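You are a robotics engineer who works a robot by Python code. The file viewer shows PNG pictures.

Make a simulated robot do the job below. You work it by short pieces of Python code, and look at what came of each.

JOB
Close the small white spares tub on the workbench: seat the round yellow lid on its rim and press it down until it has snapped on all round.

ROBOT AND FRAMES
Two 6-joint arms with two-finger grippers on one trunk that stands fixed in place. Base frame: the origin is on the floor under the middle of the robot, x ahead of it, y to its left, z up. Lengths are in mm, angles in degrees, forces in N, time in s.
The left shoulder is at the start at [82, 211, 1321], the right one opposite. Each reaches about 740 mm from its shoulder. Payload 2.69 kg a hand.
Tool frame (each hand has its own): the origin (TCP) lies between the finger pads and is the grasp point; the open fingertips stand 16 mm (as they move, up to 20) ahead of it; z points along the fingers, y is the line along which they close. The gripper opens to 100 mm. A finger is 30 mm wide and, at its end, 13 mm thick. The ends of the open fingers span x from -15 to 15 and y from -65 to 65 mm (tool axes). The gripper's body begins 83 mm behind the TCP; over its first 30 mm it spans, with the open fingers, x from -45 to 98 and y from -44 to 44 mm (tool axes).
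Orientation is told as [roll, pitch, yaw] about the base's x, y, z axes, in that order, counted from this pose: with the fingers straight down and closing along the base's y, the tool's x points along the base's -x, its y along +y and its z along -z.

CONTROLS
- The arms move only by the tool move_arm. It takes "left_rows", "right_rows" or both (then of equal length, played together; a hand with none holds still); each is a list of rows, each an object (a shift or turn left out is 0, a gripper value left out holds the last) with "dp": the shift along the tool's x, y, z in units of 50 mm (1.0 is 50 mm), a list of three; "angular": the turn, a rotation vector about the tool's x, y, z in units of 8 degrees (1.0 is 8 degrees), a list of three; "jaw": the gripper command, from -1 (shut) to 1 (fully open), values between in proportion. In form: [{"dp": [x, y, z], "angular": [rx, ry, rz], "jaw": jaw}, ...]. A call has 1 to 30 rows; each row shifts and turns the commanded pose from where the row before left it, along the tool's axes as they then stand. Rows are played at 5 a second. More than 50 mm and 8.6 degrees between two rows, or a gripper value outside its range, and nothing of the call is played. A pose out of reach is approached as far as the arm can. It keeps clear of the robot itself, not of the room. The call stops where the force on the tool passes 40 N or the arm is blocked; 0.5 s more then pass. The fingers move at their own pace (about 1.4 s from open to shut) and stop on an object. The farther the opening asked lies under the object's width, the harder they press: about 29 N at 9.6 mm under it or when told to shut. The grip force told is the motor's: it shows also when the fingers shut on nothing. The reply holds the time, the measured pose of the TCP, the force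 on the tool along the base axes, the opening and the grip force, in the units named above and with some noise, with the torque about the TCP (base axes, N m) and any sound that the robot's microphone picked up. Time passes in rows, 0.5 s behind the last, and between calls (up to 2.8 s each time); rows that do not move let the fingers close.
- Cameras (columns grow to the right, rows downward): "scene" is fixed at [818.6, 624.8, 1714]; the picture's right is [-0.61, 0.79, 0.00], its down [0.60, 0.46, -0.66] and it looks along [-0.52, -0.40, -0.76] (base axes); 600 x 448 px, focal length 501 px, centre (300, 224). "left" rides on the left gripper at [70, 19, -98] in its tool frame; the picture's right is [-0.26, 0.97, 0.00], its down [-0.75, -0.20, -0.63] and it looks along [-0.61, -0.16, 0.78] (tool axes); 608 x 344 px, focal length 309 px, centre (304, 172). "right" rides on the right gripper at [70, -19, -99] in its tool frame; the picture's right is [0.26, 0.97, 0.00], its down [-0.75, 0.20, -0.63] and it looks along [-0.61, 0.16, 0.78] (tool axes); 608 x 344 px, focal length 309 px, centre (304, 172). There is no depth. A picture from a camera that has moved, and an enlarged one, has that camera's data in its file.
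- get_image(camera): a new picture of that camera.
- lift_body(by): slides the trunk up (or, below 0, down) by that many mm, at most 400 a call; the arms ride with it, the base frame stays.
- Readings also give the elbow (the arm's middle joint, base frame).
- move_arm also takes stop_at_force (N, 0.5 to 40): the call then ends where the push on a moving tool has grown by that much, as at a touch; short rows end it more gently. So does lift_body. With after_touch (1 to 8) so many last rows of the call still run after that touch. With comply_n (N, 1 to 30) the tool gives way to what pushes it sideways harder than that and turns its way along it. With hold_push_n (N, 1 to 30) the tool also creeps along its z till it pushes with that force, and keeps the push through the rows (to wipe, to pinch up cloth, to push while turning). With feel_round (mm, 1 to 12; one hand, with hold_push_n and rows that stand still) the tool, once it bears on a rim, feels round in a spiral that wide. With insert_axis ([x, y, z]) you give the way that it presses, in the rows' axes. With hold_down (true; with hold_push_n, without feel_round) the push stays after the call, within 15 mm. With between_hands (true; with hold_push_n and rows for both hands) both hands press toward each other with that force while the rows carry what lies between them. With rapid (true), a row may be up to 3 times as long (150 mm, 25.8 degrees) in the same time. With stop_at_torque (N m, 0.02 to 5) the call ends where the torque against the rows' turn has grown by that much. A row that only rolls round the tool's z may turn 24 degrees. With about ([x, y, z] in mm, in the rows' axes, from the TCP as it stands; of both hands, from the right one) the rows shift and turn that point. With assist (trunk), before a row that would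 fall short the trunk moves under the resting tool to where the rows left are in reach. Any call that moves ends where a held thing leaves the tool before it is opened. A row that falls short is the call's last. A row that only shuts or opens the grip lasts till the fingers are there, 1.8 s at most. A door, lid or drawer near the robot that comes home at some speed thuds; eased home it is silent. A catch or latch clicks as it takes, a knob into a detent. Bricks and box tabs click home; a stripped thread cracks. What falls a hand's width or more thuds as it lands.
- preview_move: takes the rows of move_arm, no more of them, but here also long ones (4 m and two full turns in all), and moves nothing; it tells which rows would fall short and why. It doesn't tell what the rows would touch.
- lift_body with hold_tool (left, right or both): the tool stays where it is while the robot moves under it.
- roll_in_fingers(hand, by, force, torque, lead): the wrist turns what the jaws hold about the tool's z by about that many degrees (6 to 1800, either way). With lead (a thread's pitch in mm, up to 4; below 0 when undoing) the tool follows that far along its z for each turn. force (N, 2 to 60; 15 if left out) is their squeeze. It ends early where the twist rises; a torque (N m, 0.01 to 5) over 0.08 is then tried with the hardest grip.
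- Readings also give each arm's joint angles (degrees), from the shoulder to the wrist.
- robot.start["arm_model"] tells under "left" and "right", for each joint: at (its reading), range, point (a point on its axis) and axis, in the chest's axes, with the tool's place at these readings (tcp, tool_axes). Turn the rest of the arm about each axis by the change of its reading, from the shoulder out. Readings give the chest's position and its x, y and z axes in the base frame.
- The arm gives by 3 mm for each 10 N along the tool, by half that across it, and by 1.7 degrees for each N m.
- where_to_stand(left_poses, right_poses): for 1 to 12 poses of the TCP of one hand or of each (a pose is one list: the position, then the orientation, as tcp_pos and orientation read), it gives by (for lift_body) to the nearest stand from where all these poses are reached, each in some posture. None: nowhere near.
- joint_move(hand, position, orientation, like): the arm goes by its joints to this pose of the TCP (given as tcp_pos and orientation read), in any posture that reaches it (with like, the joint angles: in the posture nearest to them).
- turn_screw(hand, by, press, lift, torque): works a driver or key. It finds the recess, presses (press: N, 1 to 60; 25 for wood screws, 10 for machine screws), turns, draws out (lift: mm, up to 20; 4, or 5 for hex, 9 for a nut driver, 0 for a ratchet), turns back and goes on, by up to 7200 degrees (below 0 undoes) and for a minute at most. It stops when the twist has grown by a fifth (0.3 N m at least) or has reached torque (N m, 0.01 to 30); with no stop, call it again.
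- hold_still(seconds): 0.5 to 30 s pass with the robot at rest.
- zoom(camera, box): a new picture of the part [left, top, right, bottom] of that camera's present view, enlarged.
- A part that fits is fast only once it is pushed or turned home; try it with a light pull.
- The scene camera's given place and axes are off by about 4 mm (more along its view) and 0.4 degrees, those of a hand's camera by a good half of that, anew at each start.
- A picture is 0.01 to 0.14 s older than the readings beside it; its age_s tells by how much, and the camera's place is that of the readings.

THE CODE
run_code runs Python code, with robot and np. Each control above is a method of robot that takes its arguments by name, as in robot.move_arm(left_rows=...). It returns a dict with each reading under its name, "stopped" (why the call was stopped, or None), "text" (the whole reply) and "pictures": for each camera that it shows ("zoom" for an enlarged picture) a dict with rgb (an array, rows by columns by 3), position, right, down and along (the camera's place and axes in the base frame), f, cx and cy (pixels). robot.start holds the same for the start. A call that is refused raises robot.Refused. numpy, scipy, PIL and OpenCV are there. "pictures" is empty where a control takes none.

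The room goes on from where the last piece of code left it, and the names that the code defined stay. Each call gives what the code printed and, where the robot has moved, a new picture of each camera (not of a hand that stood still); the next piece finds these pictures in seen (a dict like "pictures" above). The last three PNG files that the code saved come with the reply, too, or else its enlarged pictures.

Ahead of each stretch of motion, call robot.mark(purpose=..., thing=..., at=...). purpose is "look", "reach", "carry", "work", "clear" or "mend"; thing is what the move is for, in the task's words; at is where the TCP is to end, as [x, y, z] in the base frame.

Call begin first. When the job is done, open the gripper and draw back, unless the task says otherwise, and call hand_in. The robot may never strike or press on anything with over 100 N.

Request:
begin()

```text
The code runs in /workdir/runs/start0.
time_s: 0.0
left_tcp_pos: [188.4, 261.4, 1308.3]
left_orientation: [-0.1, -0.1, 0.0]
left_ft_force: [0.0, -0.9, -0.5]
left_torque: [-0.01, 0.0, -0.01]
left_opening: 100.2
left_grip_force: 0.0
left_joint angles: [38.4, 119.5, 0.0, 134.1, -42.3, 96.6, -131.2]
left_elbow: [64.5, 463.6, 1467.4]
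right_tcp_pos: [484.2, 95.8, 1308.3]
right_orientation: [-0.1, 0.1, 0.0]
right_ft_force: [-0.1, -0.2, 0.2]
right_torque: [-0.01, 0.02, -0.02]
right_opening: 100.0
right_grip_force: 0.0
right_joint angles: [113.2, -4.2, 0.0, 12.3, -152.9, 115.2, -146.2]
right_elbow: [322.8, -65.3, 1437.2]
trunk travel left (down, up): [-875.0, 65.0]
chest position: [-0.1, 0.7, 1318.0]
chest axes: [[1.0, 0.0, -0.0001], [0.0, 1.0, -0.0002], [0.0001, 0.0002, 1.0]]
at 0 s; pictures: scene, right, left
```

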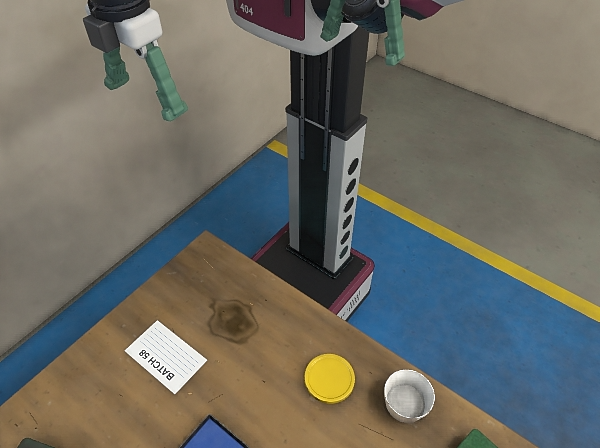

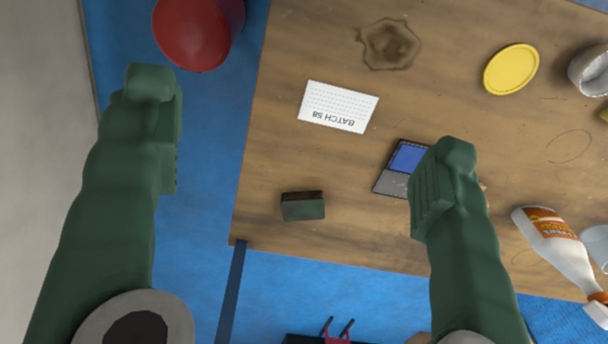

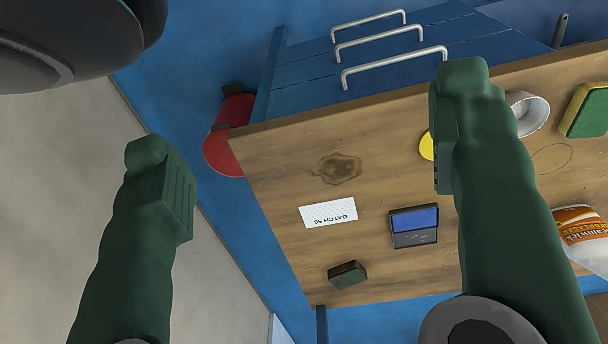

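```python
import json
print({k:v for k,v in robot.start.items() if k not in ('pictures','text')})
for c,p in robot.start['pictures'].items():
    print(c,{k:v for k,v in p.items() if k!='rgb'})
z1=robot.zoom(camera='scene',box=[290,330,450,448])
z2=robot.zoom(camera='right',box=[468,20,608,120])
z3=robot.zoom(camera='left',box=[410,70,590,180])
```

```text
{'stopped': None, 'time_s': 0.0, 'left_tcp_pos': [188.4, 261.4, 1308.3], 'left_orientation': [-0.1, -0.1, 0.0], 'left_ft_force': [0.0, -0.9, -0.5], 'left_torque': [-0.01, 0.0, -0.01], 'left_opening': 100.2, 'left_grip_force': 0.0, 'left_joint angles': [38.4, 119.5, 0.0, 134.1, -42.3, 96.6, -131.2], 'left_elbow': [64.5, 463.6, 1467.4], 'right_tcp_pos': [484.2, 95.8, 1308.3], 'right_orientation': [-0.1, 0.1, 0.0], 'right_ft_force': [-0.1, -0.2, 0.2], 'right_torque': [-0.01, 0.02, -0.02], 'right_opening': 100.0, 'right_grip_force': 0.0, 'right_joint angles': [113.2, -4.2, 0.0, 12.3, -152.9, 115.2, -146.2], 'right_elbow': [322.8, -65.3, 1437.2], 'trunk travel left (down, up)': [-875.0, 65.0], 'chest position': [-0.1, 0.7, 1318.0], 'chest axes': [[1.0, 0.0, -0.0001], [0.0, 1.0, -0.0002], [0.0001, 0.0002, 1.0]], 'arm_model': {'left': {'at': [38.45, 119.48, 0.0, 134.11, -42.26, 96.59, -131.22], 'range': [[-66.0, 170.0], [-23.0, 147.0], [0.0, 0.0], [2.0, 144.0], [-164.0, 164.0], [-115.0, 115.0], [-172.0, 172.0]], 'point': [[69.8, 147.8, 0.1], [81.6, 210.8, 4.0], [70.2, 287.1, 42.7], [65.1, 460.0, 149.3], [126.8, 417.7, 178.2], [188.7, 260.6, 196.5], [188.7, 260.6, 141.5]], 'axis': [[0.0, -0.9553, -0.2957], [0.7831, -0.1839, 0.5941], [0.0, 0.0, 0.0], [0.6076, 0.4296, -0.668], [-0.6544, 0.7474, -0.1146], [0.7523, 0.6588, 0.0002], [0.0, -0.0002, 1.0]], 'slides': [False, False, False, False, False, False, False], 'tcp': [188.7, 260.6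, -8.5], 'tool_axes': [[-1.0, 0.0001, 0.0], [0.0001, 1.0, 0.0002], [0.0, 0.0002, -1.0]]}, 'right': {'at': [113.16, -4.17, 0.0, 12.29, -152.95, 115.16, -146.24], 'range': [[-66.0, 170.0], [-23.0, 147.0], [0.0, 0.0], [2.0, 144.0], [-164.0, 164.0], [-115.0, 115.0], [-172.0, 172.0]], 'point': [[69.8, -148.3, 0.0], [87.3, -204.7, 25.3], [161.2, -165.3, 46.2], [322.8, -66.0, 119.2], [395.1, -32.7, 128.9], [483.9, 95.1, 196.8], [483.9, 95.1, 141.8]], 'axis': [[0.0, -0.9554, 0.2953], [0.3933, -0.2715, -0.8784], [0.0, 0.0, 0.0], [0.3348, -0.8475, 0.4119], [0.7529, 0.5034, 0.4239], [-0.5559, 0.8313, 0.0], [-0.0012, -0.0008, -1.0]], 'slides': [False, False, False, False, False, False, False], 'tcp': [483.7, 95.0, -8.2], 'tool_axes': [[-1.0, -0.0001, 0.0012], [-0.0001, 1.0, -0.0008], [-0.0012, -0.0008, -1.0]]}}}
scene {'position': array([ 818.6,  624.8, 1714. ]), 'right': array([-0.6088,  0.7933,  0.    ]), 'down': array([ 0.5989,  0.4596, -0.6558]), 'along': array([-0.5202, -0.3992, -0.755 ]), 'f': 500.9, 'cx': 300.0, 'cy': 224.0, 'age_s': 0.054}
right {'position': array([ 414.1,   77.6, 1407.5]), 'right': array([-0.2594,  0.9658, -0.0016]), 'down': array([0.7514, 0.2028, 0.628 ]), 'along': array([ 0.6067,  0.1616, -0.7783]), 'f': 309.0, 'cx': 304.0, 'cy': 172.0, 'age_s': 0.024}
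left {'position': array([ 119.2,  281.3, 1406.2]), 'right': array([ 2.571e-01,  9.664e-01, -4.000e-04]), 'down': array([ 0.7505, -0.1995,  0.63  ]), 'along': array([ 0.6088, -0.1623, -0.7766]), 'f': 309.0, 'cx': 304.0, 'cy': 172.0, 'age_s': 0.028}
at 0 s; pictures: 002_zoom.png, 003_zoom.png, 004_zoom.png
```

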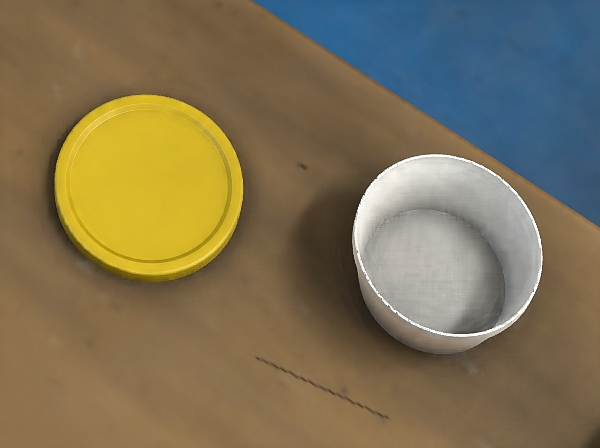

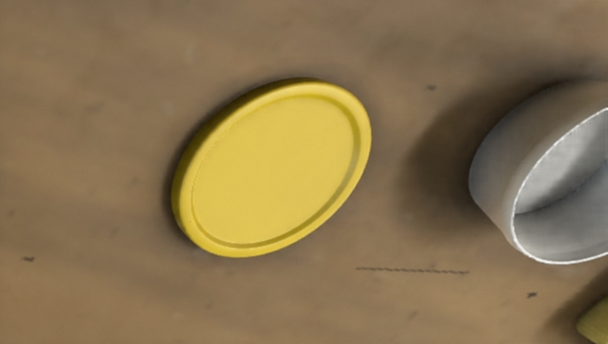

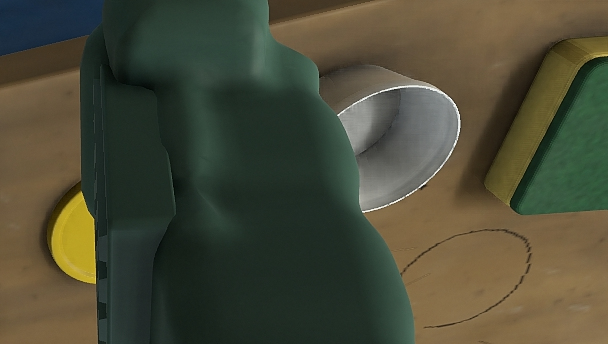

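```python
from PIL import Image, ImageDraw
import cv2
from scipy.optimize import least_squares
from scipy.spatial.transform import Rotation as Rot
def ray(p,u,v):
    d=np.array(p['along'])+np.array(p['right'])*(u-p['cx'])/p['f']+np.array(p['down'])*(v-p['cy'])/p['f']
    return np.array(p['position'],float),d/np.linalg.norm(d)
def proj(p,X):
    d=np.atleast_2d(X)-np.array(p['position'])
    z=d@np.array(p['along'])
    return np.stack([p['cx']+p['f']*(d@np.array(p['right']))/z,p['cy']+p['f']*(d@np.array(p['down']))/z],-1)
def tri(obs):
    A=np.zeros((3,3));b=np.zeros(3)
    for p,u,v in obs:
        o,d=ray(p,u,v);M=np.eye(3)-np.outer(d,d);A+=M;b+=M@o
    X=np.linalg.solve(A,b)
    return X,[np.round(proj(p,X)[0]-[u,v],1) for p,u,v in obs]
def onz(p,u,v,z):
    o,d=ray(p,u,v);return o+d*(z-o[2])/d[2]
P=robot.start['pictures']
Z1,Z2,Z3=[z['pictures']['zoom'] for z in (z1,z2,z3)]
for z in (Z1,Z2,Z3): print({k:v for k,v in z.items() if k!='rgb'})
print('lid',tri([(Z1,149,182),(Z2,275,170)]))
print('scratch ends',tri([(Z1,256,358),(Z2,357,268)]),tri([(Z1,389,418),(Z2,469,272)]))
print('dot',tri([(Z1,302,166),(Z2,431,87)]))
print('corner',tri([(P['scene'],206,231),(P['left'],228,139)]))
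print('card',tri([(P['scene'],158,320),(P['right'],309,80),(P['left'],298,207)]))
print('card',tri([(P['scene'],208,358),(P['right'],379,97),(P['left'],354,197)]))
print('card',tri([(P['scene'],175,394),(P['right'],363,134),(P['left'],358,219)]))
print('card',tri([(P['scene'],125,350),(P['right'],298,119),(P['left'],306,228)]))
```

```text
{'position': array([ 818.6,  624.8, 1714. ]), 'right': array([-0.6088,  0.7933,  0.    ]), 'down': array([ 0.5989,  0.4596, -0.6558]), 'along': array([-0.5202, -0.3992, -0.755 ]), 'f': 1878.5, 'cx': 37.5, 'cy': -392.0, 'age_s': 0.054}
{'position': array([ 414.1,   77.6, 1407.5]), 'right': array([-0.2594,  0.9658, -0.0016]), 'down': array([0.7514, 0.2028, 0.628 ]), 'along': array([ 0.6067,  0.1616, -0.7783]), 'f': 1063.0, 'cx': -437.8, 'cy': 522.9, 'age_s': 0.024}
{'position': array([ 119.2,  281.3, 1406.2]), 'right': array([ 2.571e-01,  9.664e-01, -4.000e-04]), 'down': array([ 0.7505, -0.1995,  0.63  ]), 'along': array([ 0.6088, -0.1623, -0.7766]), 'f': 966.3, 'cx': -308.9, 'cy': 319.0, 'age_s': 0.028}
lid (array([505.84664603, 447.76378093, 914.35068811]), [array([ 0.6, -0.1]), array([-0.7,  0.1])])
scratch ends (array([539.28247572, 526.87894444, 907.06621897]), [array([0.1, 0.1]), array([-0.1, -0.2])]) (array([526.3054269 , 583.82923098, 906.62341199]), [array([-0.3,  0.3]), array([ 0.4, -0.4])])
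dot (array([455.50028191, 496.40344605, 907.33586096]), [array([-0.8,  0.7]), array([ 1.2, -0.8])])
corner (array([397.29990257,  53.4486485 , 904.01947255]), [array([0.9, 0.7]), array([-1. ,  0.8])])
card (array([606.81944325, 137.11303799, 910.2089405 ]), [array([0.3, 0.8]), array([-0. , -1.5]), array([-0.,  1.])])
card (array([605.23869892, 263.29542725, 911.98742272]), [array([0.7, 1. ]), array([ 0.9, -0.5]), array([-1.2,  0.8])])
card (array([682.77313298, 263.31383346, 909.36098478]), [array([0.7, 0.6]), array([-0.2, -1. ]), array([-0.1,  0.9])])
card (array([682.0326475 , 136.83202086, 910.56201524]), [array([0.5, 0.8]), array([-0.4, -1.6]), array([0.2, 1.2])])
at 0 s; pictures: none, as the robot has not moved
```

```python
za=robot.zoom(camera='scene',box=[295,345,365,410])['pictures']['zoom']
zb=robot.zoom(camera='scene',box=[372,360,447,430])['pictures']['zoom']
zc=robot.zoom(camera='right',box=[548,34,608,104])['pictures']['zoom']
for z in (za,zb,zc): print(z['rgb'].shape,z['f'],z['cx'],z['cy'])
```

```text
(448, 600, 3) 3452.6 93.2 -834.0
(448, 600, 3) 3206.0 -400.8 -870.4
(344, 608, 3) 1518.5 -885.9 678.2
at 0 s; pictures: 005_zoom.png, 006_zoom.png, 007_zoom.png
```

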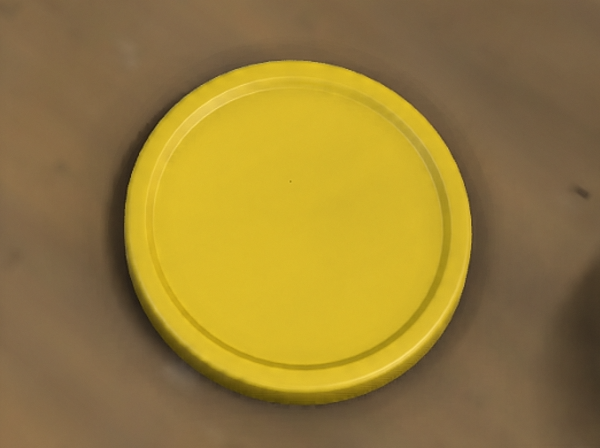

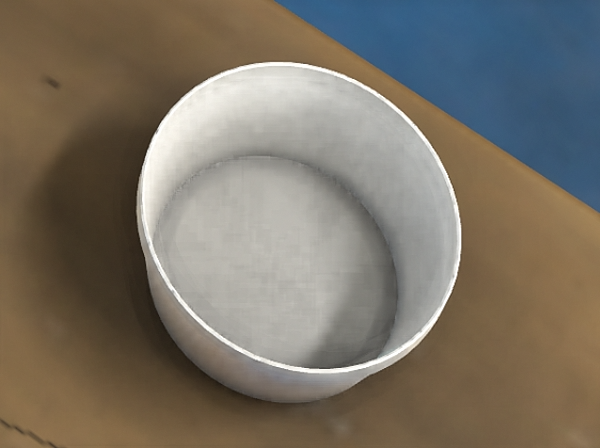

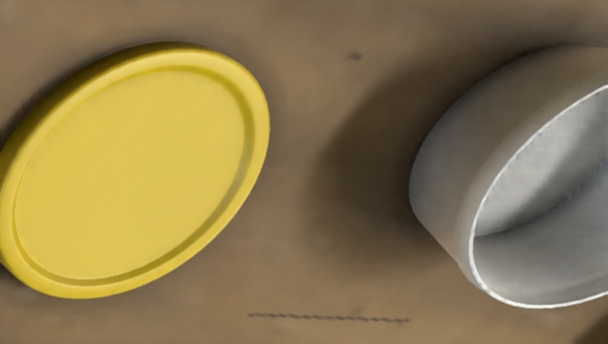

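```python
from scipy.ndimage import map_coordinates, gaussian_filter
def circ(c,r,n=360):
    t=np.linspace(0,2*np.pi,n,endpoint=False)
    return np.stack([c[0]+r*np.cos(t),c[1]+r*np.sin(t),np.full(n,c[2])],-1)
def res_circle(p,uv,c,r):
    # radial residual in the plane z=c[2]
    out=[]
    for u,v in uv:
        X=onz(p,u,v,c[2]); out.append(np.hypot(X[0]-c[0],X[1]-c[1])-r)
    return np.array(out)
def ridge(p,c,r,w=8,n=120,thr=150):
    g=gaussian_filter(p['rgb'].astype(float).mean(2),0.8)
    pts=proj(p,circ(c,r,n)); t=np.roll(pts,-1,0)-np.roll(pts,1,0); t/=np.linalg.norm(t,axis=1)[:,None]
    nn=np.stack([t[:,1],-t[:,0]],-1); s=np.arange(-w,w+.01,.25); out=[]
    H,W=g.shape
    for q,m in zip(pts,nn):
        if not(w<q[0]<W-w and w<q[1]<H-w): continue
        L=q+s[:,None]*m; val=map_coordinates(g,[L[:,1]-.5,L[:,0]-.5],order=1)
        i=val.argmax()
        if 4<i<len(s)-5 and val[i]>thr and val[i]-max(val[0],val[-1])>12: out.append(L[i])
    return np.array(out)
man=[(zb,[(279,64),(141,190),(159,270),(230,345),(310,370),(400,350),(459,240),(440,160),(370,90),(180,104)]),
     (zc,[(472,250),(500,175),(545,125),(600,89),(490,293),(540,307),(600,294)]),
     (Z3,[(340,114),(380,91),(420,86),(459,120),(440,168),(400,197),(365,211)])]
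f=lambda x:np.concatenate([res_circle(p,uv,x[:3],x[3]) for p,uv in man])
s=least_squares(f,[480,570,960,42]);print(s.x,np.round(s.fun,1))
x=s.x
obs=[(p,ridge(p,x[:3],x[3])) for p in (zb,zc,Z3)]
f=lambda x:np.concatenate([res_circle(p,uv,x[:3],x[3]) for p,uv in obs])
s=least_squares(f,x,loss='soft_l1',f_scale=.5);print(s.x,[len(o[1]) for o in obs],np.std(s.fun))
for p,uv in obs:
    for z in (s.x[2]-4,s.x[2],s.x[2]+4):
        ss=least_squares(lambda y:res_circle(p,uv,[y[0],y[1],z],y[2]),s.x[[0,1,3]],loss='soft_l1',f_scale=.3);print(round(z,1),ss.x.round(1),np.std(ss.fun).round(2))
tub0=s.x.copy()
# lid silhouette
def ymask(p):
    h=cv2.cvtColor(p['rgb'],cv2.COLOR_RGB2HSV)
    m=((h[...,0]>=21)&(h[...,0]<=35)&(h[...,1]>140)&(h[...,2]>70)).astype(np.uint8)
    m=cv2.morphologyEx(m,cv2.MORPH_OPEN,np.ones((3,3)))
    cs,_=cv2.findContours(m,cv2.RETR_EXTERNAL,cv2.CHAIN_APPROX_NONE)
    return max(cs,key=cv2.contourArea)[:,0,:]+.5
def sil_res(p,uv,x):
    cx,cy,z0,z1,r=x
    a=np.vstack([proj(p,circ([cx,cy,z0],r,90)),proj(p,circ([cx,cy,z1],r,90))]).astype(np.float32)
    h=cv2.convexHull(a)
    return np.array([cv2.pointPolygonTest(h,(float(u),float(v)),True) for u,v in uv])
lo=[(p,ymask(p)[::8]) for p in (za,Z2)]
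s=least_squares(lambda x:np.concatenate([sil_res(p,uv,x) for p,uv in lo]),[506,448,907,916,44],diff_step=1e-4,loss='soft_l1');print('lid',s.x,np.std(s.fun))
lid0=s.x.copy()
```

```text
[464.04905212 570.34912519 946.72613845  38.7156148 ] [ 0.2  1.   0.9  0.2 -0.7 -1.  -1.3 -0.5 -0.3  0.4  0.2 -0.6 -0.6 -1.3
  1.3  1.3  0.5 -0.8  1.   1.5  1.6  0.8 -2.  -1.7]
[464.34960304 570.05535452 947.2343533   38.64932253] [110, 56, 72] 0.8893191769351892
943.2 [462.6 569.3  38.6] 0.12
947.2 [464.5 569.6  38.4] 0.12
951.2 [466.3 569.9  38.2] 0.12
943.2 [466.  574.4  38.6] 0.11
947.2 [465.6 570.1  38.2] 0.11
951.2 [465.1 565.8  37.9] 0.1
943.2 [465.7 574.3  38.7] 0.16
947.2 [462.7 571.8  38.3] 0.15
951.2 [459.7 569.3  38. ] 0.15
lid [507.14914969 448.15766305 910.04271892 916.66765949  42.02801562] 1.8097915767009198
at 0 s; pictures: none, as the robot has not moved
```

```python
R0=np.diag([-1.,1,-1])
def Rof(o): return Rot.from_euler('xyz',o,degrees=True).as_matrix()@R0
def oof(R): return Rot.from_matrix(R@R0.T).as_euler('xyz',degrees=True)
def rows_from(p0,Ra,poses,jaws=None):
    rows=[];p=np.array(p0,float);R=Ra
    for i,(q,Rq) in enumerate(poses):
        r={'dp':(R.T@(np.array(q)-p)/50).tolist(),'angular':(Rot.from_matrix(R.T@Rq).as_rotvec(degrees=True)/8).tolist()}
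        if jaws is not None and jaws[i] is not None: r['jaw']=float(jaws[i])
        rows.append(r);p=np.array(q,float);R=Rq
    return rows
st=robot.start
for yaw in (0,30,60,90):
    w=robot.where_to_stand(left_poses=[[507,448,924,0,0,yaw],[507,448,1000,0,0,yaw],[464,570,1000,0,0,yaw],[464,570,955,0,0,yaw],[502,570,960,0,0,yaw],[464,610,960,0,0,yaw]])
    print(yaw,w['text'])
    rows=rows_from(st['left_tcp_pos'],Rof(st['left_orientation']),[([470,430,1040],Rof([0,0,yaw])),([507,448,924],Rof([0,0,yaw])),([464,570,955],Rof([0,0,yaw]))])
    print(robot.preview_move(left_rows=rows)['text'])
```

```text
0 by: None
left hand would fall short: row 1, 2, 3 (row 1: joint 6 at its end (1 is at the shoulder); short by 196.0 mm and 0.0 degrees; the last pose is in reach with the trunk moved by -100.0 mm; with assist the robot looks for a place from which the rows are in reach)
30 by: None
left hand would fall short: row 1, 2, 3 (row 1: joint 2, 6 at its end (1 is at the shoulder); short by 131.0 mm and 10.0 degrees; the last pose is in reach with the trunk moved by -100.0 mm; with assist the robot looks for a place from which the rows are in reach)
60 by: None
left hand would fall short: row 1, 2, 3 (row 1: joint 2 at its end (1 is at the shoulder); short by 131.0 mm and 18.0 degrees; the last pose is in reach with the trunk moved by -100.0 mm; with assist the robot looks for a place from which the rows are in reach)
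90 by: None
left hand would fall short: row 1, 2, 3 (row 1: joint 2 at its end (1 is at the shoulder); short by 135.0 mm and 29.0 degrees; the last pose is in reach with the trunk moved by -100.0 mm; with assist the robot looks for a place from which the rows are in reach)
at 0 s; pictures: scene
```

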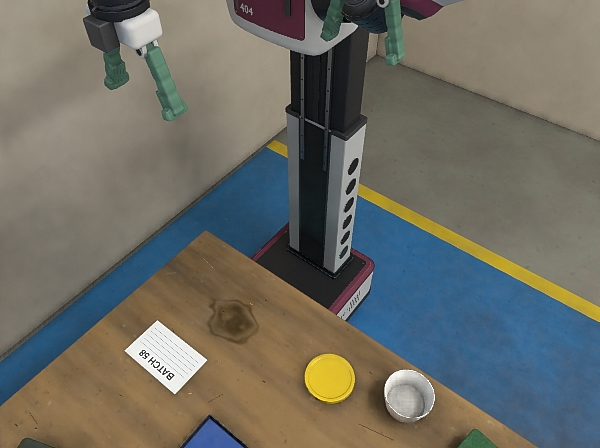

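```python
AM=robot.start['arm_model']
def fk(side,q,chest=np.array([-0.1,0.7,1318.0]),full=False):
    m=AM[side];R=np.eye(3);t=np.zeros(3);pts=[]
    for i in range(7):
        a=np.array(m['axis'][i]);p=np.array(m['point'][i])
        pts.append(R@p+t+chest)
        if np.linalg.norm(a)<.5: continue
        Ri=Rot.from_rotvec(a/np.linalg.norm(a)*np.radians(q[i]-m['at'][i])).as_matrix()
        t=R@(p-Ri@p)+t;R=R@Ri
    out=(R@np.array(m['tcp'])+t+chest, R@np.array(m['tool_axes']).T)
    return out+(np.array(pts),) if full else out
idx=[0,1,3,4,5,6]
def ik(side,pos,R,q0,dz=0):
    m=AM[side];rg=np.array(m['range'])[idx];ch=np.array([-0.1,0.7,1318.0+dz])
    def f(x):
        q=np.zeros(7);q[idx]=x;p,Rr=fk(side,q,ch)
        return np.r_[p-pos,Rot.from_matrix(Rr@R.T).as_rotvec()*200]
    s=least_squares(f,np.clip(np.array(q0)[idx],rg[:,0]+.01,rg[:,1]-.01),bounds=(rg[:,0],rg[:,1]),max_nfev=60)
    q=np.zeros(7);q[idx]=s.x
    return q,np.linalg.norm(s.fun)
rng=np.random.default_rng(0)
def allik(side,pos,R,dz,n=14):
    rg=np.array(AM[side]['range']);out=[]
    for k in range(n):
        q,e=ik(side,np.array(pos,float),R,rng.uniform(rg[:,0],rg[:,1]+1e-6),dz)
        if e<.5 and not any(np.abs(q-o).max()<2 for o in out): out.append(q)
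    return out
for dz in (-100,-200,-300):
    for pos in ([507,448,924],[464,570,960]):
        print(dz,pos)
        for q in allik('left',pos,Rof([0,0,30]),dz): print('   ',q.round(0),fk('left',q,np.array([0,0,1318+dz]),True)[2][3].round(0))
```

```text
-100 [507, 448, 924]
    [  44.   49.    0.   44. -142.   98. -171.] [ 272.  401. 1117.]
-100 [464, 570, 960]
    [  48.   52.    0.   40.   38. -101.    6.] [ 278.  407. 1141.]
    [  56.   61.    0.   10. -145.   88.  163.] [ 274.  427. 1197.]
-200 [507, 448, 924]
-200 [464, 570, 960]
    [  58.   57.    0.   43.   37. -114.    7.] [ 287.  413. 1090.]
    [  64.   66.    0.   18. -148.  103.  165.] [ 267.  434. 1137.]
-300 [507, 448, 924]
-300 [464, 570, 960]
at 0 s; pictures: none, as the robot has not moved
```

```python
np.set_printoptions(suppress=True,linewidth=160)
qA=[44,49,0,44,-142,98,-111];qB=[48,52,0,40,38,-101,60]
keys=[[495,420,1020],[507,448,924],[507,448,985],[464,570,985],[464,570,955],[503,570,970],[464,609,970],[464,570,1040]]
for dz in (-80,-110,-140,-170,-200):
    print('dz',dz)
    for pos in keys:
        a,ea=ik('left',np.array(pos,float),Rof([0,0,80]),qA,dz);b,eb=ik('left',np.array(pos,float),Rof([0,0,80]),qB,dz)
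        print('  ',pos,a.round(0),round(ea,1),'|',b.round(0),round(eb,1))
```

```text
dz -80
   [495, 420, 1020] [  45.   52.    0.   60. -136.  113. -111.] 0.0 | [  36.   46.    0.   87.   51. -115.   91.] 30.3
   [507, 448, 924] [  43.   47.    0.   41. -142.   95. -122.] 0.0 | [  41.   36.    0.   61.   32. -105.   75.] 0.0
   [507, 448, 985] [  46.   51.    0.   48. -140.  104. -119.] 0.0 | [  44.   40.    0.   68.   37. -115.   79.] 0.0
   [464, 570, 985] [  56.   61.    0.   12. -144.   89. -146.] 0.0 | [  48.   52.    0.   41.   38. -102.   57.] 0.0
   [464, 570, 955] [  57.   59.    0.    4. -145.   82. -149.] 2.0 | [ 48.  50.   0.  35.  37. -96.  54.] 0.0
   [503, 570, 970] [  61.   58.    0.    4. -147.   80. -146.] 20.4 | [ 60.  48.   0.  19.  29. -88.  51.] 15.8
   [464, 609, 970] [  57.   63.    0.    3. -144.   80. -152.] 19.7 | [ 56.  53.   0.  20.  33. -89.  46.] 14.6
   [464, 570, 1040] [  58.   65.    0.   19. -145.   98. -144.] 0.0 | [  52.   55.    0.   45.   39. -110.   58.] 0.0
dz -110
   [495, 420, 1020] [  47.   55.    0.   61. -134.  115. -111.] 6.1 | [  67.   38.    0.   35.   27. -115.   68.] 49.1
   [507, 448, 924] [  44.   49.    0.   45. -141.  100. -120.] 0.0 | [  42.   38.    0.   65.   34. -110.   77.] 0.0
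   [507, 448, 985] [  48.   53.    0.   49. -140.  108. -119.] 0.0 | [  47.   42.    0.   66.   39. -115.   78.] 14.0
   [464, 570, 985] [  56.   63.    0.   17. -144.   95. -144.] 0.0 | [  50.   54.    0.   44.   39. -106.   58.] 0.0
   [464, 570, 955] [  56.   61.    0.   12. -144.   89. -146.] 0.0 | [  48.   52.    0.   41.   38. -102.   57.] 0.0
   [503, 570, 970] [  64.   60.    0.    4. -150.   84. -146.] 18.0 | [ 63.  49.   0.  19.  28. -92.  50.] 13.6
   [464, 609, 970] [  60.   64.    0.    4. -146.   84. -152.] 17.3 | [ 59.  54.   0.  20.  32. -92.  45.] 12.5
   [464, 570, 1040] [  62.   66.    0.   19. -147.  102. -144.] 0.0 | [  56.   57.    0.   44.   38. -113.   57.] 0.0
dz -140
   [495, 420, 1020] [  48.   57.    0.   62. -131.  115. -110.] 18.4 | [  76.   39.    0.   23.   23. -115.   64.] 50.6
   [507, 448, 924] [  46.   51.    0.   47. -140.  104. -119.] 0.0 | [  44.   40.    0.   68.   37. -115.   79.] 0.0
   [507, 448, 985] [  51.   55.    0.   50. -140.  112. -119.] 0.0 | [  58.   41.    0.   50.   33. -115.   71.] 26.9
   [464, 570, 985] [  58.   65.    0.   19. -145.   99. -144.] 0.0 | [  53.   56.    0.   45.   39. -110.   58.] 0.0
   [464, 570, 955] [  56.   63.    0.   17. -144.   95. -144.] 0.0 | [  50.   54.    0.   44.   39. -106.   58.] 0.0
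   [503, 570, 970] [  67.   61.    0.    5. -152.   87. -146.] 16.7 | [ 66.  50.   0.  19.  27. -95.  50.] 12.6
   [464, 609, 970] [  64.   66.    0.    4. -149.   87. -152.] 16.1 | [ 63.  56.   0.  20.  30. -96.  45.] 11.5
   [464, 570, 1040] [  68.   67.    0.   16. -151.  104. -146.] 0.0 | [  62.   57.    0.   40.   35. -115.   55.] 0.6
dz -170
   [495, 420, 1020] [  49.   60.    0.   63. -127.  115. -109.] 30.0 | [  89.   40.    0.    2.   17. -107.   59.] 45.8
   [507, 448, 924] [  48.   53.    0.   49. -140.  108. -119.] 0.0 | [  47.   42.    0.   66.   39. -115.   78.] 13.5
   [507, 448, 985] [  55.   56.    0.   49. -140.  115. -119.] 2.6 | [  69.   41.    0.   34.   27. -115.   65.] 31.7
   [464, 570, 985] [  63.   66.    0.   19. -148.  102. -144.] 0.0 | [  57.   57.    0.   44.   38. -113.   57.] 0.0
   [464, 570, 955] [  58.   65.    0.   19. -145.   99. -144.] 0.0 | [  53.   56.    0.   45.   39. -110.   58.] 0.0
   [503, 570, 970] [  71.   62.    0.    5. -154.   91. -146.] 16.6 | [ 70.  51.   0.  19.  26. -98.  50.] 12.7
   [464, 609, 970] [  68.   68.    0.    5. -152.   91. -152.] 16.0 | [ 66.  57.   0.  20.  28. -99.  45.] 11.7
   [464, 570, 1040] [  79.   68.    0.    6. -160.  102. -149.] 0.6 | [  70.   57.    0.   32.   29. -115.   51.] 0.8
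dz -200
   [495, 420, 1020] [  50.   63.    0.   64. -124.  115. -108.] 41.2 | [  93.   40.    0.    2.   16. -110.   59.] 42.7
   [507, 448, 924] [  51.   54.    0.   50. -140.  112. -119.] 0.0 | [  57.   42.    0.   50.   33. -115.   71.] 26.6
   [507, 448, 985] [  59.   57.    0.   44. -141.  115. -122.] 15.0 | [  77.   42.    0.   25.   23. -115.   62.] 31.9
   [464, 570, 985] [  69.   67.    0.   15. -152.  104. -146.] 0.0 | [  63.   57.    0.   38.   34. -115.   54.] 0.9
   [464, 570, 955] [  63.   66.    0.   19. -148.  102. -144.] 0.0 | [  57.   57.    0.   44.   38. -113.   57.] 0.0
   [503, 570, 970] [  75.   64.    0.    6. -157.   94. -146.] 17.5 | [  73.   52.    0.   19.   24. -101.   49.] 13.9
   [464, 609, 970] [  72.   69.    0.    5. -155.   94. -152.] 16.9 | [  70.   58.    0.   19.   26. -102.   44.] 13.0
   [464, 570, 1040] [  83.   69.    0.    7. -163.  105. -149.] 4.2 | [  81.   57.    0.   18.   20. -111.   46.] 1.3
at 0 s; pictures: none, as the robot has not moved
```

```python
print('bottle base',onz(P['right'],528,218,915),'top',tri([(P['right'],600,300),(P['right'],600,300.1)])[0] if False else '')
print('bottle label',tri([(P['right'],537,213),(P['left'],572,214)]))
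print('sponge',onz(P['scene'],474,430,935),onz(P['left'],572,136,935),onz(P['left'],590,88,935))
for z in (1000,1100,1150): print('nozzle at z',z,onz(P['right'],598,305,z))
CAM={'left':dict(p=np.array([70,19,-98.]))}
Rs=Rof(robot.start['left_orientation']);ps=np.array(robot.start['left_tcp_pos'])
cl={k:Rs.T@np.array(P['left'][k]) for k in('right','down','along')};cl['position']=Rs.T@(np.array(P['left']['position'])-ps)
print(cl)
def vcam(pos,R):
    d={k:R@cl[k] for k in('right','down','along')};d['position']=np.array(pos)+R@cl['position'];d.update(f=309,cx=304,cy=172);return d
def Ryt(yaw,tilt): return Rof([0,0,yaw])@Rot.from_rotvec([0,-np.radians(tilt),0]).as_matrix()
print(Ryt(90,10)[:,2])
cands=[([500,420,1000],Ryt(85,8)),([507,448,985],Ryt(85,4)),([490,400,1010],Ryt(85,10)),([480,440,1000],Ryt(85,6))]
ims=[]
for pos,R in cands:
    im=Image.fromarray(P['left']['rgb']).convert('L').convert('RGB');d=ImageDraw.Draw(im);v=vcam(pos,R)
    d.line([tuple(a) for a in proj(v,circ(tub0[:3],39))],fill=(255,0,0),width=2);d.line([tuple(a) for a in proj(v,circ([507,448,916],42))],fill=(255,255,0),width=2)
    ims.append(np.array(im));print(pos,ik('left',np.array(pos,float),R,qA,-130))
Image.fromarray(np.vstack([np.hstack(ims[:2]),np.hstack(ims[2:])])).save('views.png')
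```

```text
bottle base [794.98856019 717.96099339 915.        ] top 
bottle label (array([784.55223094, 742.24324969, 908.54850272]), [array([1.4, 1.8]), array([-2.1, -1.5])])
sponge [449.60599734 674.508729   935.        ] [531.66493827 668.69916257 935.        ] [438.59515924 672.08167669 935.        ]
nozzle at z 1000 [ 960.594732   1011.58223209 1000.        ]
nozzle at z 1100 [ 826.48559531  782.38413832 1100.        ]
nozzle at z 1150 [ 759.43102697  667.78509144 1150.        ]
{'right': array([-0.25709891,  0.96640001, -0.00083796]), 'down': array([-0.75159841, -0.20059697, -0.62834002]), 'along': array([-0.60744365, -0.16094248,  0.77794346]), 'position': array([ 69.02902696,  19.72889151, -98.05521035])}
[ 0.          0.17364818 -0.98480775]
[500, 420, 1000] (array([  46.1001567 ,   52.82560185,    0.        ,   66.46407135, -141.39230896,  115.        , -104.55781278]), np.float64(11.805033195778375))
[507, 448, 985] (array([  49.11233884,   53.44656064,    0.        ,   54.25709221, -142.61052683,  111.76822867, -111.67395188]), np.float64(3.9608289875817206e-13))
[490, 400, 1010] (array([  42.14336194,   54.26118288,    0.        ,   76.06706055, -136.49350367,  115.        ,  -98.50736387]), np.float64(26.694213052760766))
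[480, 440, 1000] (array([  42.67745245,   57.40584085,    0.        ,   67.73185765, -135.3349594 ,  115.        , -104.81396771]), np.float64(7.189194611366945))
at 0 s; pictures: views.png
```

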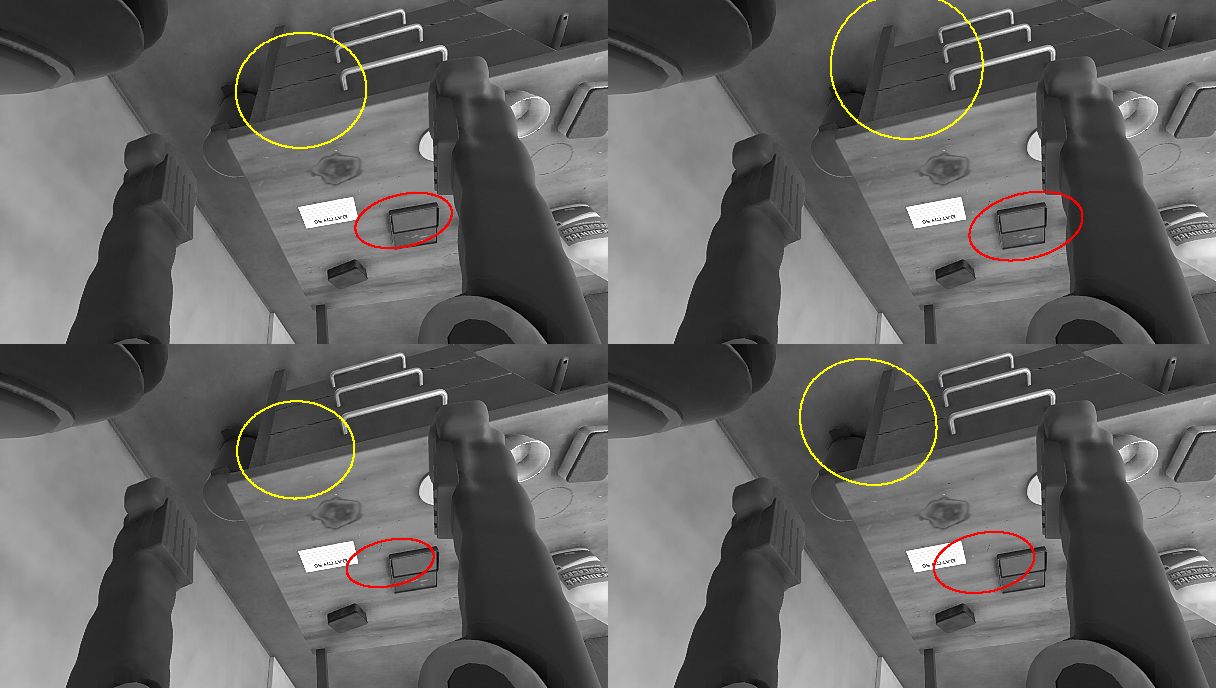

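```python
from scipy.spatial.transform import Slerp
def bez(pts,n,ease=True):
    pts=np.array(pts,float);tt=np.linspace(0,1,400)
    from math import comb
    m=len(pts)-1
    B=sum(comb(m,i)*((1-tt)**(m-i)*tt**i)[:,None]*pts[i] for i in range(m+1))
    s=np.r_[0,np.cumsum(np.linalg.norm(np.diff(B,axis=0),axis=1))];s/=s[-1]
    u=np.arange(1,n+1)/n
    if ease: u=0.35*u+0.65*(0.5-0.5*np.cos(np.pi*u))
    return np.stack([np.interp(u,s,B[:,k]) for k in range(3)],-1),u
def path(pts,Ra,Rb,n):
    X,u=bez(pts,n);sl=Slerp([0,1],Rot.from_matrix([Ra,Rb]))
    return [(x,sl(min(1,t)).as_matrix()) for x,t in zip(X,u)]
def check(poses,q0,dz):
    q=q0
    for x,R in poses:
        q,e=ik('left',x,R,q,dz);print(x.round(0),oof(R).round(0),q.round(0),round(e,1))
    return q
q0=robot.start['left_joint angles']
dz=-120
for mid in ([345,345,1087],[300,380,1020],[330,420,1030]):
    print(mid);check(path([[188.4,261.4,1308.3+dz],mid,[503,432,985]],Rs,Ryt(88,0),15),q0,dz)
```

```text
[345, 345, 1087]
[ 198.  267. 1182.] [-0. -0.  3.] [  37.  117.    0.  133.  -45.   97. -129.] 0.0
[ 212.  274. 1173.] [-0. -0.  7.] [  33.  116.    0.  132.  -49.   96. -126.] 0.0
[ 230.  284. 1161.] [-0. -0. 12.] [  28.  115.    0.  130.  -53.   94. -125.] 0.0
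[ 252.  295. 1147.] [-0. -0. 18.] [  20.  118.    0.  126.  -56.   89. -125.] 0.0
[ 276.  309. 1131.] [-0. -0. 25.] [   9.  123.    0.  122.  -57.   81. -126.] 0.0
[ 303.  323. 1114.] [-0. -0. 32.] [  -3.  129.    0.  116.  -55.   71. -127.] 0.0
[ 332.  338. 1096.] [-0. -0. 40.] [ -14.  136.    0.  110.  -49.   62. -129.] 0.0
[ 360.  354. 1077.] [-0. -0. 48.] [ -25.  142.    0.  103.  -42.   55. -130.] 0.0
[ 388.  369. 1059.] [-0. -0. 56.] [ -35.  147.    0.   96.  -32.   51. -132.] 0.0
[ 415.  384. 1042.] [-0. -0. 63.] [ -42.  147.    0.   91.  -26.   48. -132.] 11.6
[ 440.  397. 1026.] [-0. -0. 70.] [ -47.  147.    0.   87.  -19.   44. -133.] 24.7
[ 462.  409. 1012.] [-0. -0. 76.] [ -52.  147.    0.   85.  -13.   42. -133.] 37.4
[ 480.  419. 1000.] [-0. -0. 81.] [ -55.  147.    0.   83.   -8.   39. -134.] 48.9
[493. 427. 991.] [-0. -0. 85.] [ -57.  147.    0.   82.   -3.   37. -134.] 58.5
[503. 432. 985.] [ 0.  0. 88.] [ -59.  147.    0.   81.   -0.   36. -134.] 65.3
[300, 380, 1020]
[ 195.  268. 1179.] [-0. -0.  3.] [  39.  114.    0.  134.  -46.   99. -125.] 0.0
[ 204.  277. 1166.] [-0. -0.  7.] [  40.  104.    0.  134.  -51.  105. -116.] 0.0
[ 217.  289. 1149.] [-0. -0. 12.] [  40.   95.    0.  133.  -56.  111. -108.] 3.7
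[ 233.  304. 1130.] [-0. -0. 18.] [  31.   99.    0.  131.  -63.  106. -111.] 7.6
[ 254.  319. 1109.] [-0. -0. 25.] [  21.  102.    0.  127.  -68.  100. -113.] 8.1
[ 277.  336. 1087.] [-0. -0. 32.] [  12.  104.    0.  122.  -72.   93. -114.] 3.7
[ 304.  353. 1066.] [-0. -0. 40.] [  16.   91.    0.  116.  -82.  103. -109.] 0.0
[ 333.  369. 1047.] [-0. -0. 48.] [  20.   80.    0.  108.  -92.  111. -106.] 0.0
[ 364.  384. 1030.] [-0. -0. 56.] [  24.   73.    0.  100. -101.  115. -106.] 0.4
[ 395.  397. 1016.] [-0. -0. 63.] [  27.   68.    0.   92. -109.  115. -106.] 4.3
[ 424.  408. 1005.] [-0. -0. 70.] [  31.   64.    0.   84. -116.  115. -106.] 6.2
[450. 417. 997.] [-0. -0. 76.] [  36.   60.    0.   75. -124.  115. -106.] 5.1
[473. 424. 991.] [-0. -0. 81.] [  41.   56.    0.   67. -131.  115. -107.] 0.9
[491. 429. 987.] [-0. -0. 85.] [  45.   54.    0.   60. -135.  113. -107.] 0.0
[503. 432. 985.] [ 0.  0. 88.] [  47.   53.    0.   55. -138.  112. -107.] 0.0
[330, 420, 1030]
[ 195.  269. 1181.] [-0. -0.  3.] [  39.  113.    0.  134.  -46.  100. -125.] 0.0
[ 206.  280. 1170.] [-0. -0.  7.] [  42.  102.    0.  133.  -51.  107. -115.] 0.0
[ 219.  294. 1155.] [-0. -0. 12.] [  40.   96.    0.  132.  -56.  112. -110.] 4.8
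[ 237.  310. 1139.] [-0. -0. 18.] [  31.   99.    0.  128.  -62.  108. -113.] 9.3
[ 257.  328. 1120.] [-0. -0. 25.] [  22.  102.    0.  123.  -67.  102. -116.] 10.4
[ 281.  347. 1100.] [-0. -0. 32.] [  14.  105.    0.  118.  -71.   96. -117.] 6.7
[ 307.  365. 1080.] [-0. -0. 40.] [  14.   97.    0.  112.  -78.  100. -113.] 0.0
[ 336.  382. 1060.] [-0. -0. 48.] [  20.   84.    0.  105.  -90.  110. -110.] 0.0
[ 365.  397. 1042.] [-0. -0. 56.] [  25.   76.    0.   97. -100.  115. -109.] 0.0
[ 395.  409. 1026.] [-0. -0. 63.] [  27.   70.    0.   90. -108.  115. -108.] 3.8
[ 424.  418. 1012.] [-0. -0. 70.] [  31.   65.    0.   82. -115.  115. -108.] 5.8
[ 450.  425. 1002.] [-0. -0. 76.] [  36.   61.    0.   74. -123.  115. -107.] 4.8
[473. 429. 994.] [-0. -0. 81.] [  41.   57.    0.   66. -131.  115. -107.] 0.6
[491. 431. 988.] [-0. -0. 85.] [  45.   54.    0.   60. -135.  113. -107.] 0.0
[503. 432. 985.] [ 0.  0. 88.] [  47.   53.    0.   55. -138.  112. -107.] 0.0
at 0 s; pictures: none, as the robot has not moved
```

```python
dz=-120
hover=np.array([503,432,985.]);Rh=Ryt(88,0)
qh,e=ik('left',hover,Rh,qA,dz);print(qh,e)
ch=np.array([-0.1,0.7,1318.0+dz]);q0=np.array(q0)
for t in np.linspace(0,1,11):
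    q=q0+(qh-q0)*t;p,R,pts=fk('left',q,ch,True);print(round(t,1),p.round(0),oof(R).round(0),'tilt',np.degrees(np.arccos(-R[2,2])).round(0),'elbow',pts[3].round(0))
```

```text
[  47.40395238   52.82348229    0.           54.82809837 -138.34962469  111.80594745 -106.75504618] 2.063717000770511e-13
0.0 [ 189.  261. 1189.] [0. 0. 0.] tilt 0.0 elbow [  65.  461. 1347.]
0.1 [ 242.  278. 1199.] [-3. -8.  6.] tilt 9.0 elbow [  85.  473. 1324.]
0.2 [ 293.  299. 1208.] [ -8. -14.  14.] tilt 16.0 elbow [ 106.  482. 1301.]
0.3 [ 341.  323. 1212.] [-13. -18.  24.] tilt 22.0 elbow [ 128.  487. 1276.]
0.4 [ 384.  351. 1208.] [-18. -18.  35.] tilt 25.0 elbow [ 151.  488. 1252.]
0.5 [ 423.  379. 1194.] [-21. -16.  46.] tilt 27.0 elbow [ 173.  484. 1228.]
0.6 [ 455.  404. 1169.] [-22. -13.  56.] tilt 25.0 elbow [ 195.  477. 1205.]
0.7 [ 480.  424. 1133.] [-20.  -8.  65.] tilt 22.0 elbow [ 217.  466. 1182.]
0.8 [ 497.  436. 1089.] [-16.  -4.  74.] tilt 16.0 elbow [ 237.  452. 1160.]
0.9 [ 505.  439. 1038.] [-9. -1. 81.] tilt 9.0 elbow [ 257.  433. 1140.]
code10:7: RuntimeWarning: invalid value encountered in arccos
  q=q0+(qh-q0)*t;p,R,pts=fk('left',q,ch,True);print(round(t,1),p.round(0),oof(R).round(0),'tilt',np.degrees(np.arccos(-R[2,2])).round(0),'elbow',pts[3].round(0))
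1.0 [503. 432. 985.] [-0.  0. 88.] tilt nan elbow [ 274.  412. 1122.]
at 0 s; pictures: none, as the robot has not moved
```

```python
def show(r,side='left'):
    print({k:v for k,v in r.items() if k not in('pictures','text') and not k.startswith('right') and k!='chest axes'})
    t=r['text']
    for l in t.split('\n'):
        if not any(l.startswith(s) for s in('left_','right_','chest','trunk','time_s')): print('  >',l)
robot.mark(purpose='reach',thing='round yellow lid',at=[507,448,926])
r=robot.lift_body(by=-120);show(r)
r=robot.joint_move(hand='left',position=hover.tolist(),orientation=[0,0,88],like=qh.round(1).tolist());show(r)
```

```text
{'stopped': None, 'time_s': 1.9, 'left_tcp_pos': [187.8, 260.7, 1189.1], 'left_orientation': [-0.1, -0.1, 0.0], 'left_ft_force': [0.2, -0.9, -0.7], 'left_torque': [-0.03, 0.0, -0.01], 'left_opening': 100.2, 'left_grip_force': 0.1, 'left_joint angles': [38.6, 119.4, 0.0, 134.0, -42.2, 96.8, -131.1], 'left_elbow': [62.2, 460.1, 1345.3], 'trunk travel left (down, up)': [-755.0, 185.0], 'chest position': [-0.6, 1.4, 1197.3]}
{'stopped': None, 'time_s': 4.8, 'left_tcp_pos': [503.4, 431.7, 985.3], 'left_orientation': [0.1, 0.1, 88.0], 'left_ft_force': [0.2, 0.1, -0.3], 'left_torque': [0.0, -0.01, 0.01], 'left_opening': 100.2, 'left_grip_force': 0.0, 'left_joint angles': [47.6, 52.9, 0.0, 54.7, -138.4, 112.0, -106.8], 'left_elbow': [276.4, 414.2, 1118.4], 'trunk travel left (down, up)': [-755.0, 185.0], 'chest position': [0.5, 0.2, 1196.0]}
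at 5 s; pictures: scene, right, left
```

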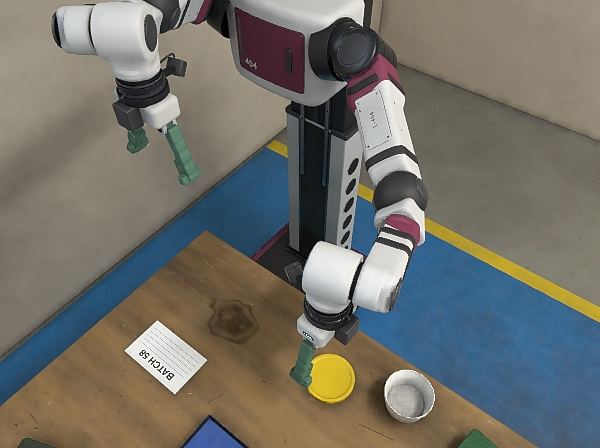

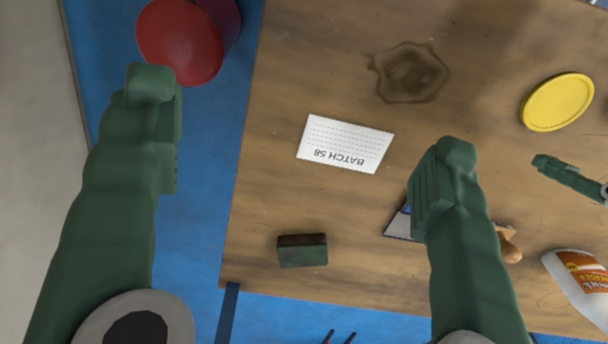

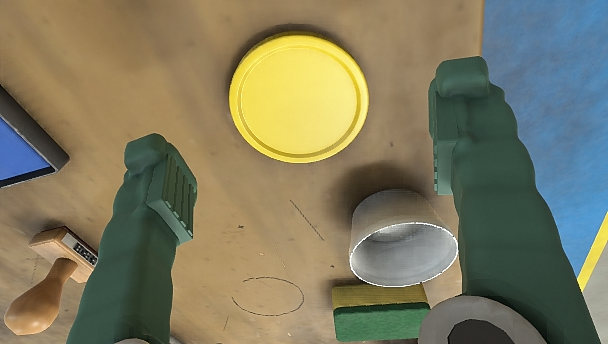

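```python
H1=dict(seen);r1=r
ha=robot.zoom(camera='left',box=[215,20,385,175])['pictures']['zoom']
hb=robot.zoom(camera='left',box=[335,175,475,300])['pictures']['zoom']
hc=robot.zoom(camera='left',box=[100,120,230,260])['pictures']['zoom']
print({k:v for k,v in ha.items() if k!='rgb'})
```

```text
{'position': array([ 483.2,  362.3, 1083.3]), 'right': array([-0.9564,  0.292 ,  0.0024]), 'down': array([0.2281, 0.7421, 0.6302]), 'along': array([ 0.1822,  0.6033, -0.7764]), 'f': 685.8, 'cx': 312.9, 'cy': 337.3, 'age_s': 0.026}
at 5 s; pictures: 020_zoom.png, 021_zoom.png, 022_zoom.png
```

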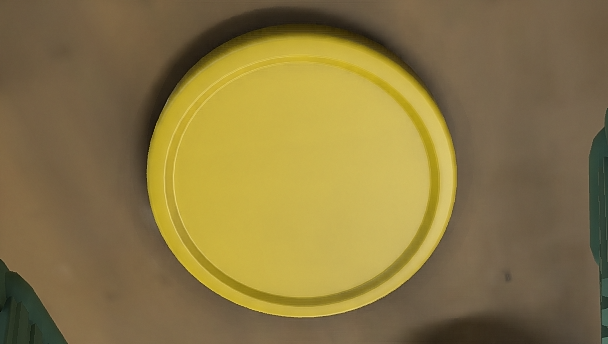

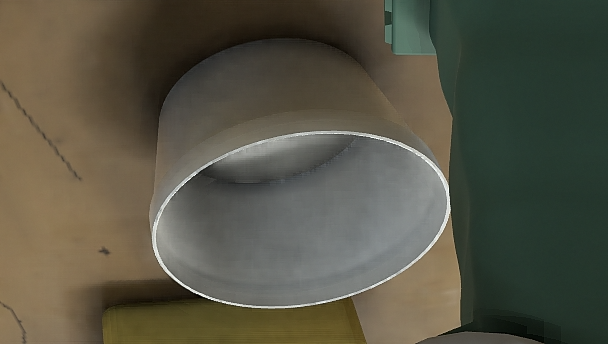

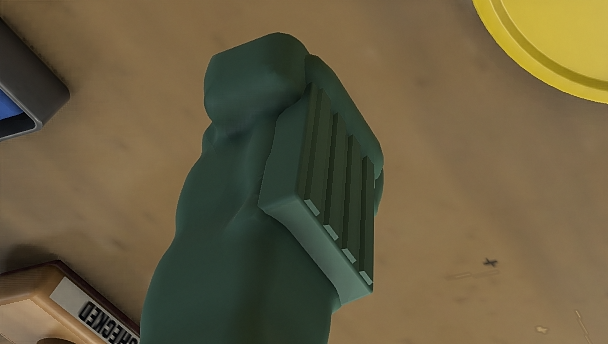

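```python
hd=robot.zoom(camera='left',box=[220,185,400,320])['pictures']['zoom']
sd=robot.zoom(camera='scene',box=[300,360,420,448])['pictures']['zoom']
rd=robot.zoom(camera='right',box=[500,55,608,145])['pictures']['zoom']
def ymask2(p,smin=140,vmin=70):
    h=cv2.cvtColor(p['rgb'],cv2.COLOR_RGB2HSV)
    m=((h[...,0]>=21)&(h[...,0]<=35)&(h[...,1]>smin)&(h[...,2]>vmin)).astype(np.uint8)
    m=cv2.morphologyEx(m,cv2.MORPH_OPEN,np.ones((3,3)))
    cs,_=cv2.findContours(m,cv2.RETR_EXTERNAL,cv2.CHAIN_APPROX_NONE)
    return max(cs,key=cv2.contourArea)[:,0,:]+.5
print('tub by left view')
uv=ridge(hb,[464,571,947],38.5,w=14,thr=140);print(len(uv))
for z in (943,945,947,949,951):
    ss=least_squares(lambda y:res_circle(hb,uv,[y[0],y[1],z],y[2]),[464,570,38.5],loss='soft_l1',f_scale=.3);print(z,ss.x.round(2),np.std(ss.fun).round(2))
uv_hb=uv
lu=ymask2(ha,130,45)[::6]
for z1_ in (913,915,917,919):
    s=least_squares(lambda x:sil_res(ha,lu,[x[0],x[1],x[2],z1_,x[3]]),[506,448,908,42],diff_step=1e-4,loss='soft_l1');print('lid',z1_,s.x.round(2),np.std(s.fun).round(2))
print('dot',tri([(Z1,302,166),(Z2,431,87),(ha,507,275)]))
print('scr',tri([(Z1,389,418),(Z2,469,272),(hb,81,180)]))
```

```text
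tub by left view
64
943 [469.03 573.87  39.56] 0.13
945 [469.23 570.85  39.  ] 0.13
947 [469.43 567.84  38.44] 0.12
949 [469.63 564.82  37.87] 0.12
951 [469.84 561.8   37.31] 0.12
lid 913 [511.41 445.86 905.58  42.1 ] 0.75
lid 915 [511.08 444.87 907.67  41.6 ] 0.75
lid 917 [510.75 443.89 909.76  41.11] 0.75
lid 919 [510.42 442.91 911.84  40.61] 0.75
dot (array([456.87827524, 495.98527693, 906.17948378]), [array([-3.5,  3.5]), array([-3.5,  1.2]), array([10.9,  3.1])])
scr (array([527.86165132, 583.1749197 , 906.34491535]), [array([-3.7,  2.6]), array([-3.4,  1.8]), array([10.1,  2.6])])
at 5 s; pictures: 023_zoom.png, 024_zoom.png, 025_zoom.png
```

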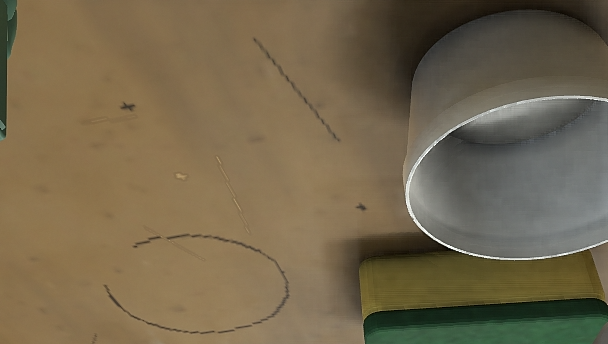

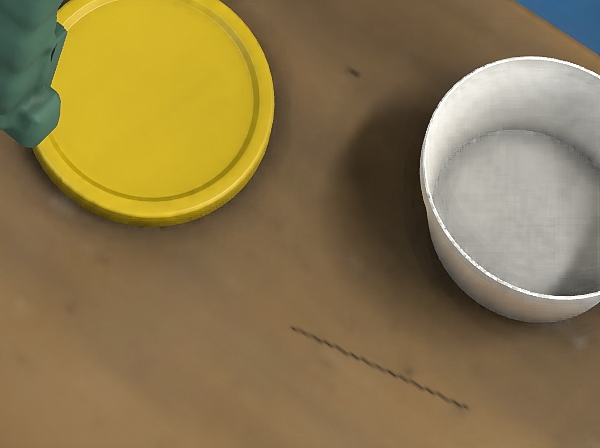

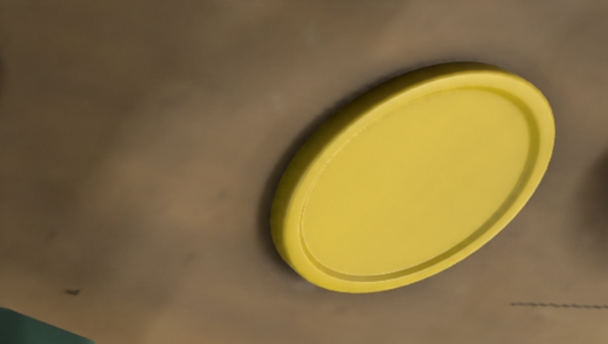

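```python
fa=robot.zoom(camera='left',box=[125,140,225,250])['pictures']['zoom']
fb=robot.zoom(camera='left',box=[390,95,490,205])['pictures']['zoom']
def up(p,box,k,name,gain=1.0):
    a=p['rgb'][box[1]:box[3],box[0]:box[2]].astype(float)*gain
    im=Image.fromarray(np.clip(a,0,255).astype(np.uint8)).resize(((box[2]-box[0])*k,(box[3]-box[1])*k),Image.BICUBIC)
    d=ImageDraw.Draw(im)
    for x in range((box[0]+9)//10*10,box[2],10):
        d.line([((x-box[0])*k,0),((x-box[0])*k,6)],fill='red');
        if x%20==0:d.text(((x-box[0])*k+2,6),str(x),fill='red')
    for y in range((box[1]+9)//10*10,box[3],10):
        d.line([(0,(y-box[1])*k),(6,(y-box[1])*k)],fill='red')
        if y%20==0:d.text((8,(y-box[1])*k-4),str(y),fill='red')
    im.save(name)
up(fa,[200,0,400,344],3,'fa.png',2);up(fb,[220,0,420,344],3,'fb.png',2)
print(fa['f'],fb['f'])
```

```text
966.3 966.3
at 5 s; pictures: fa.png, fb.png
```

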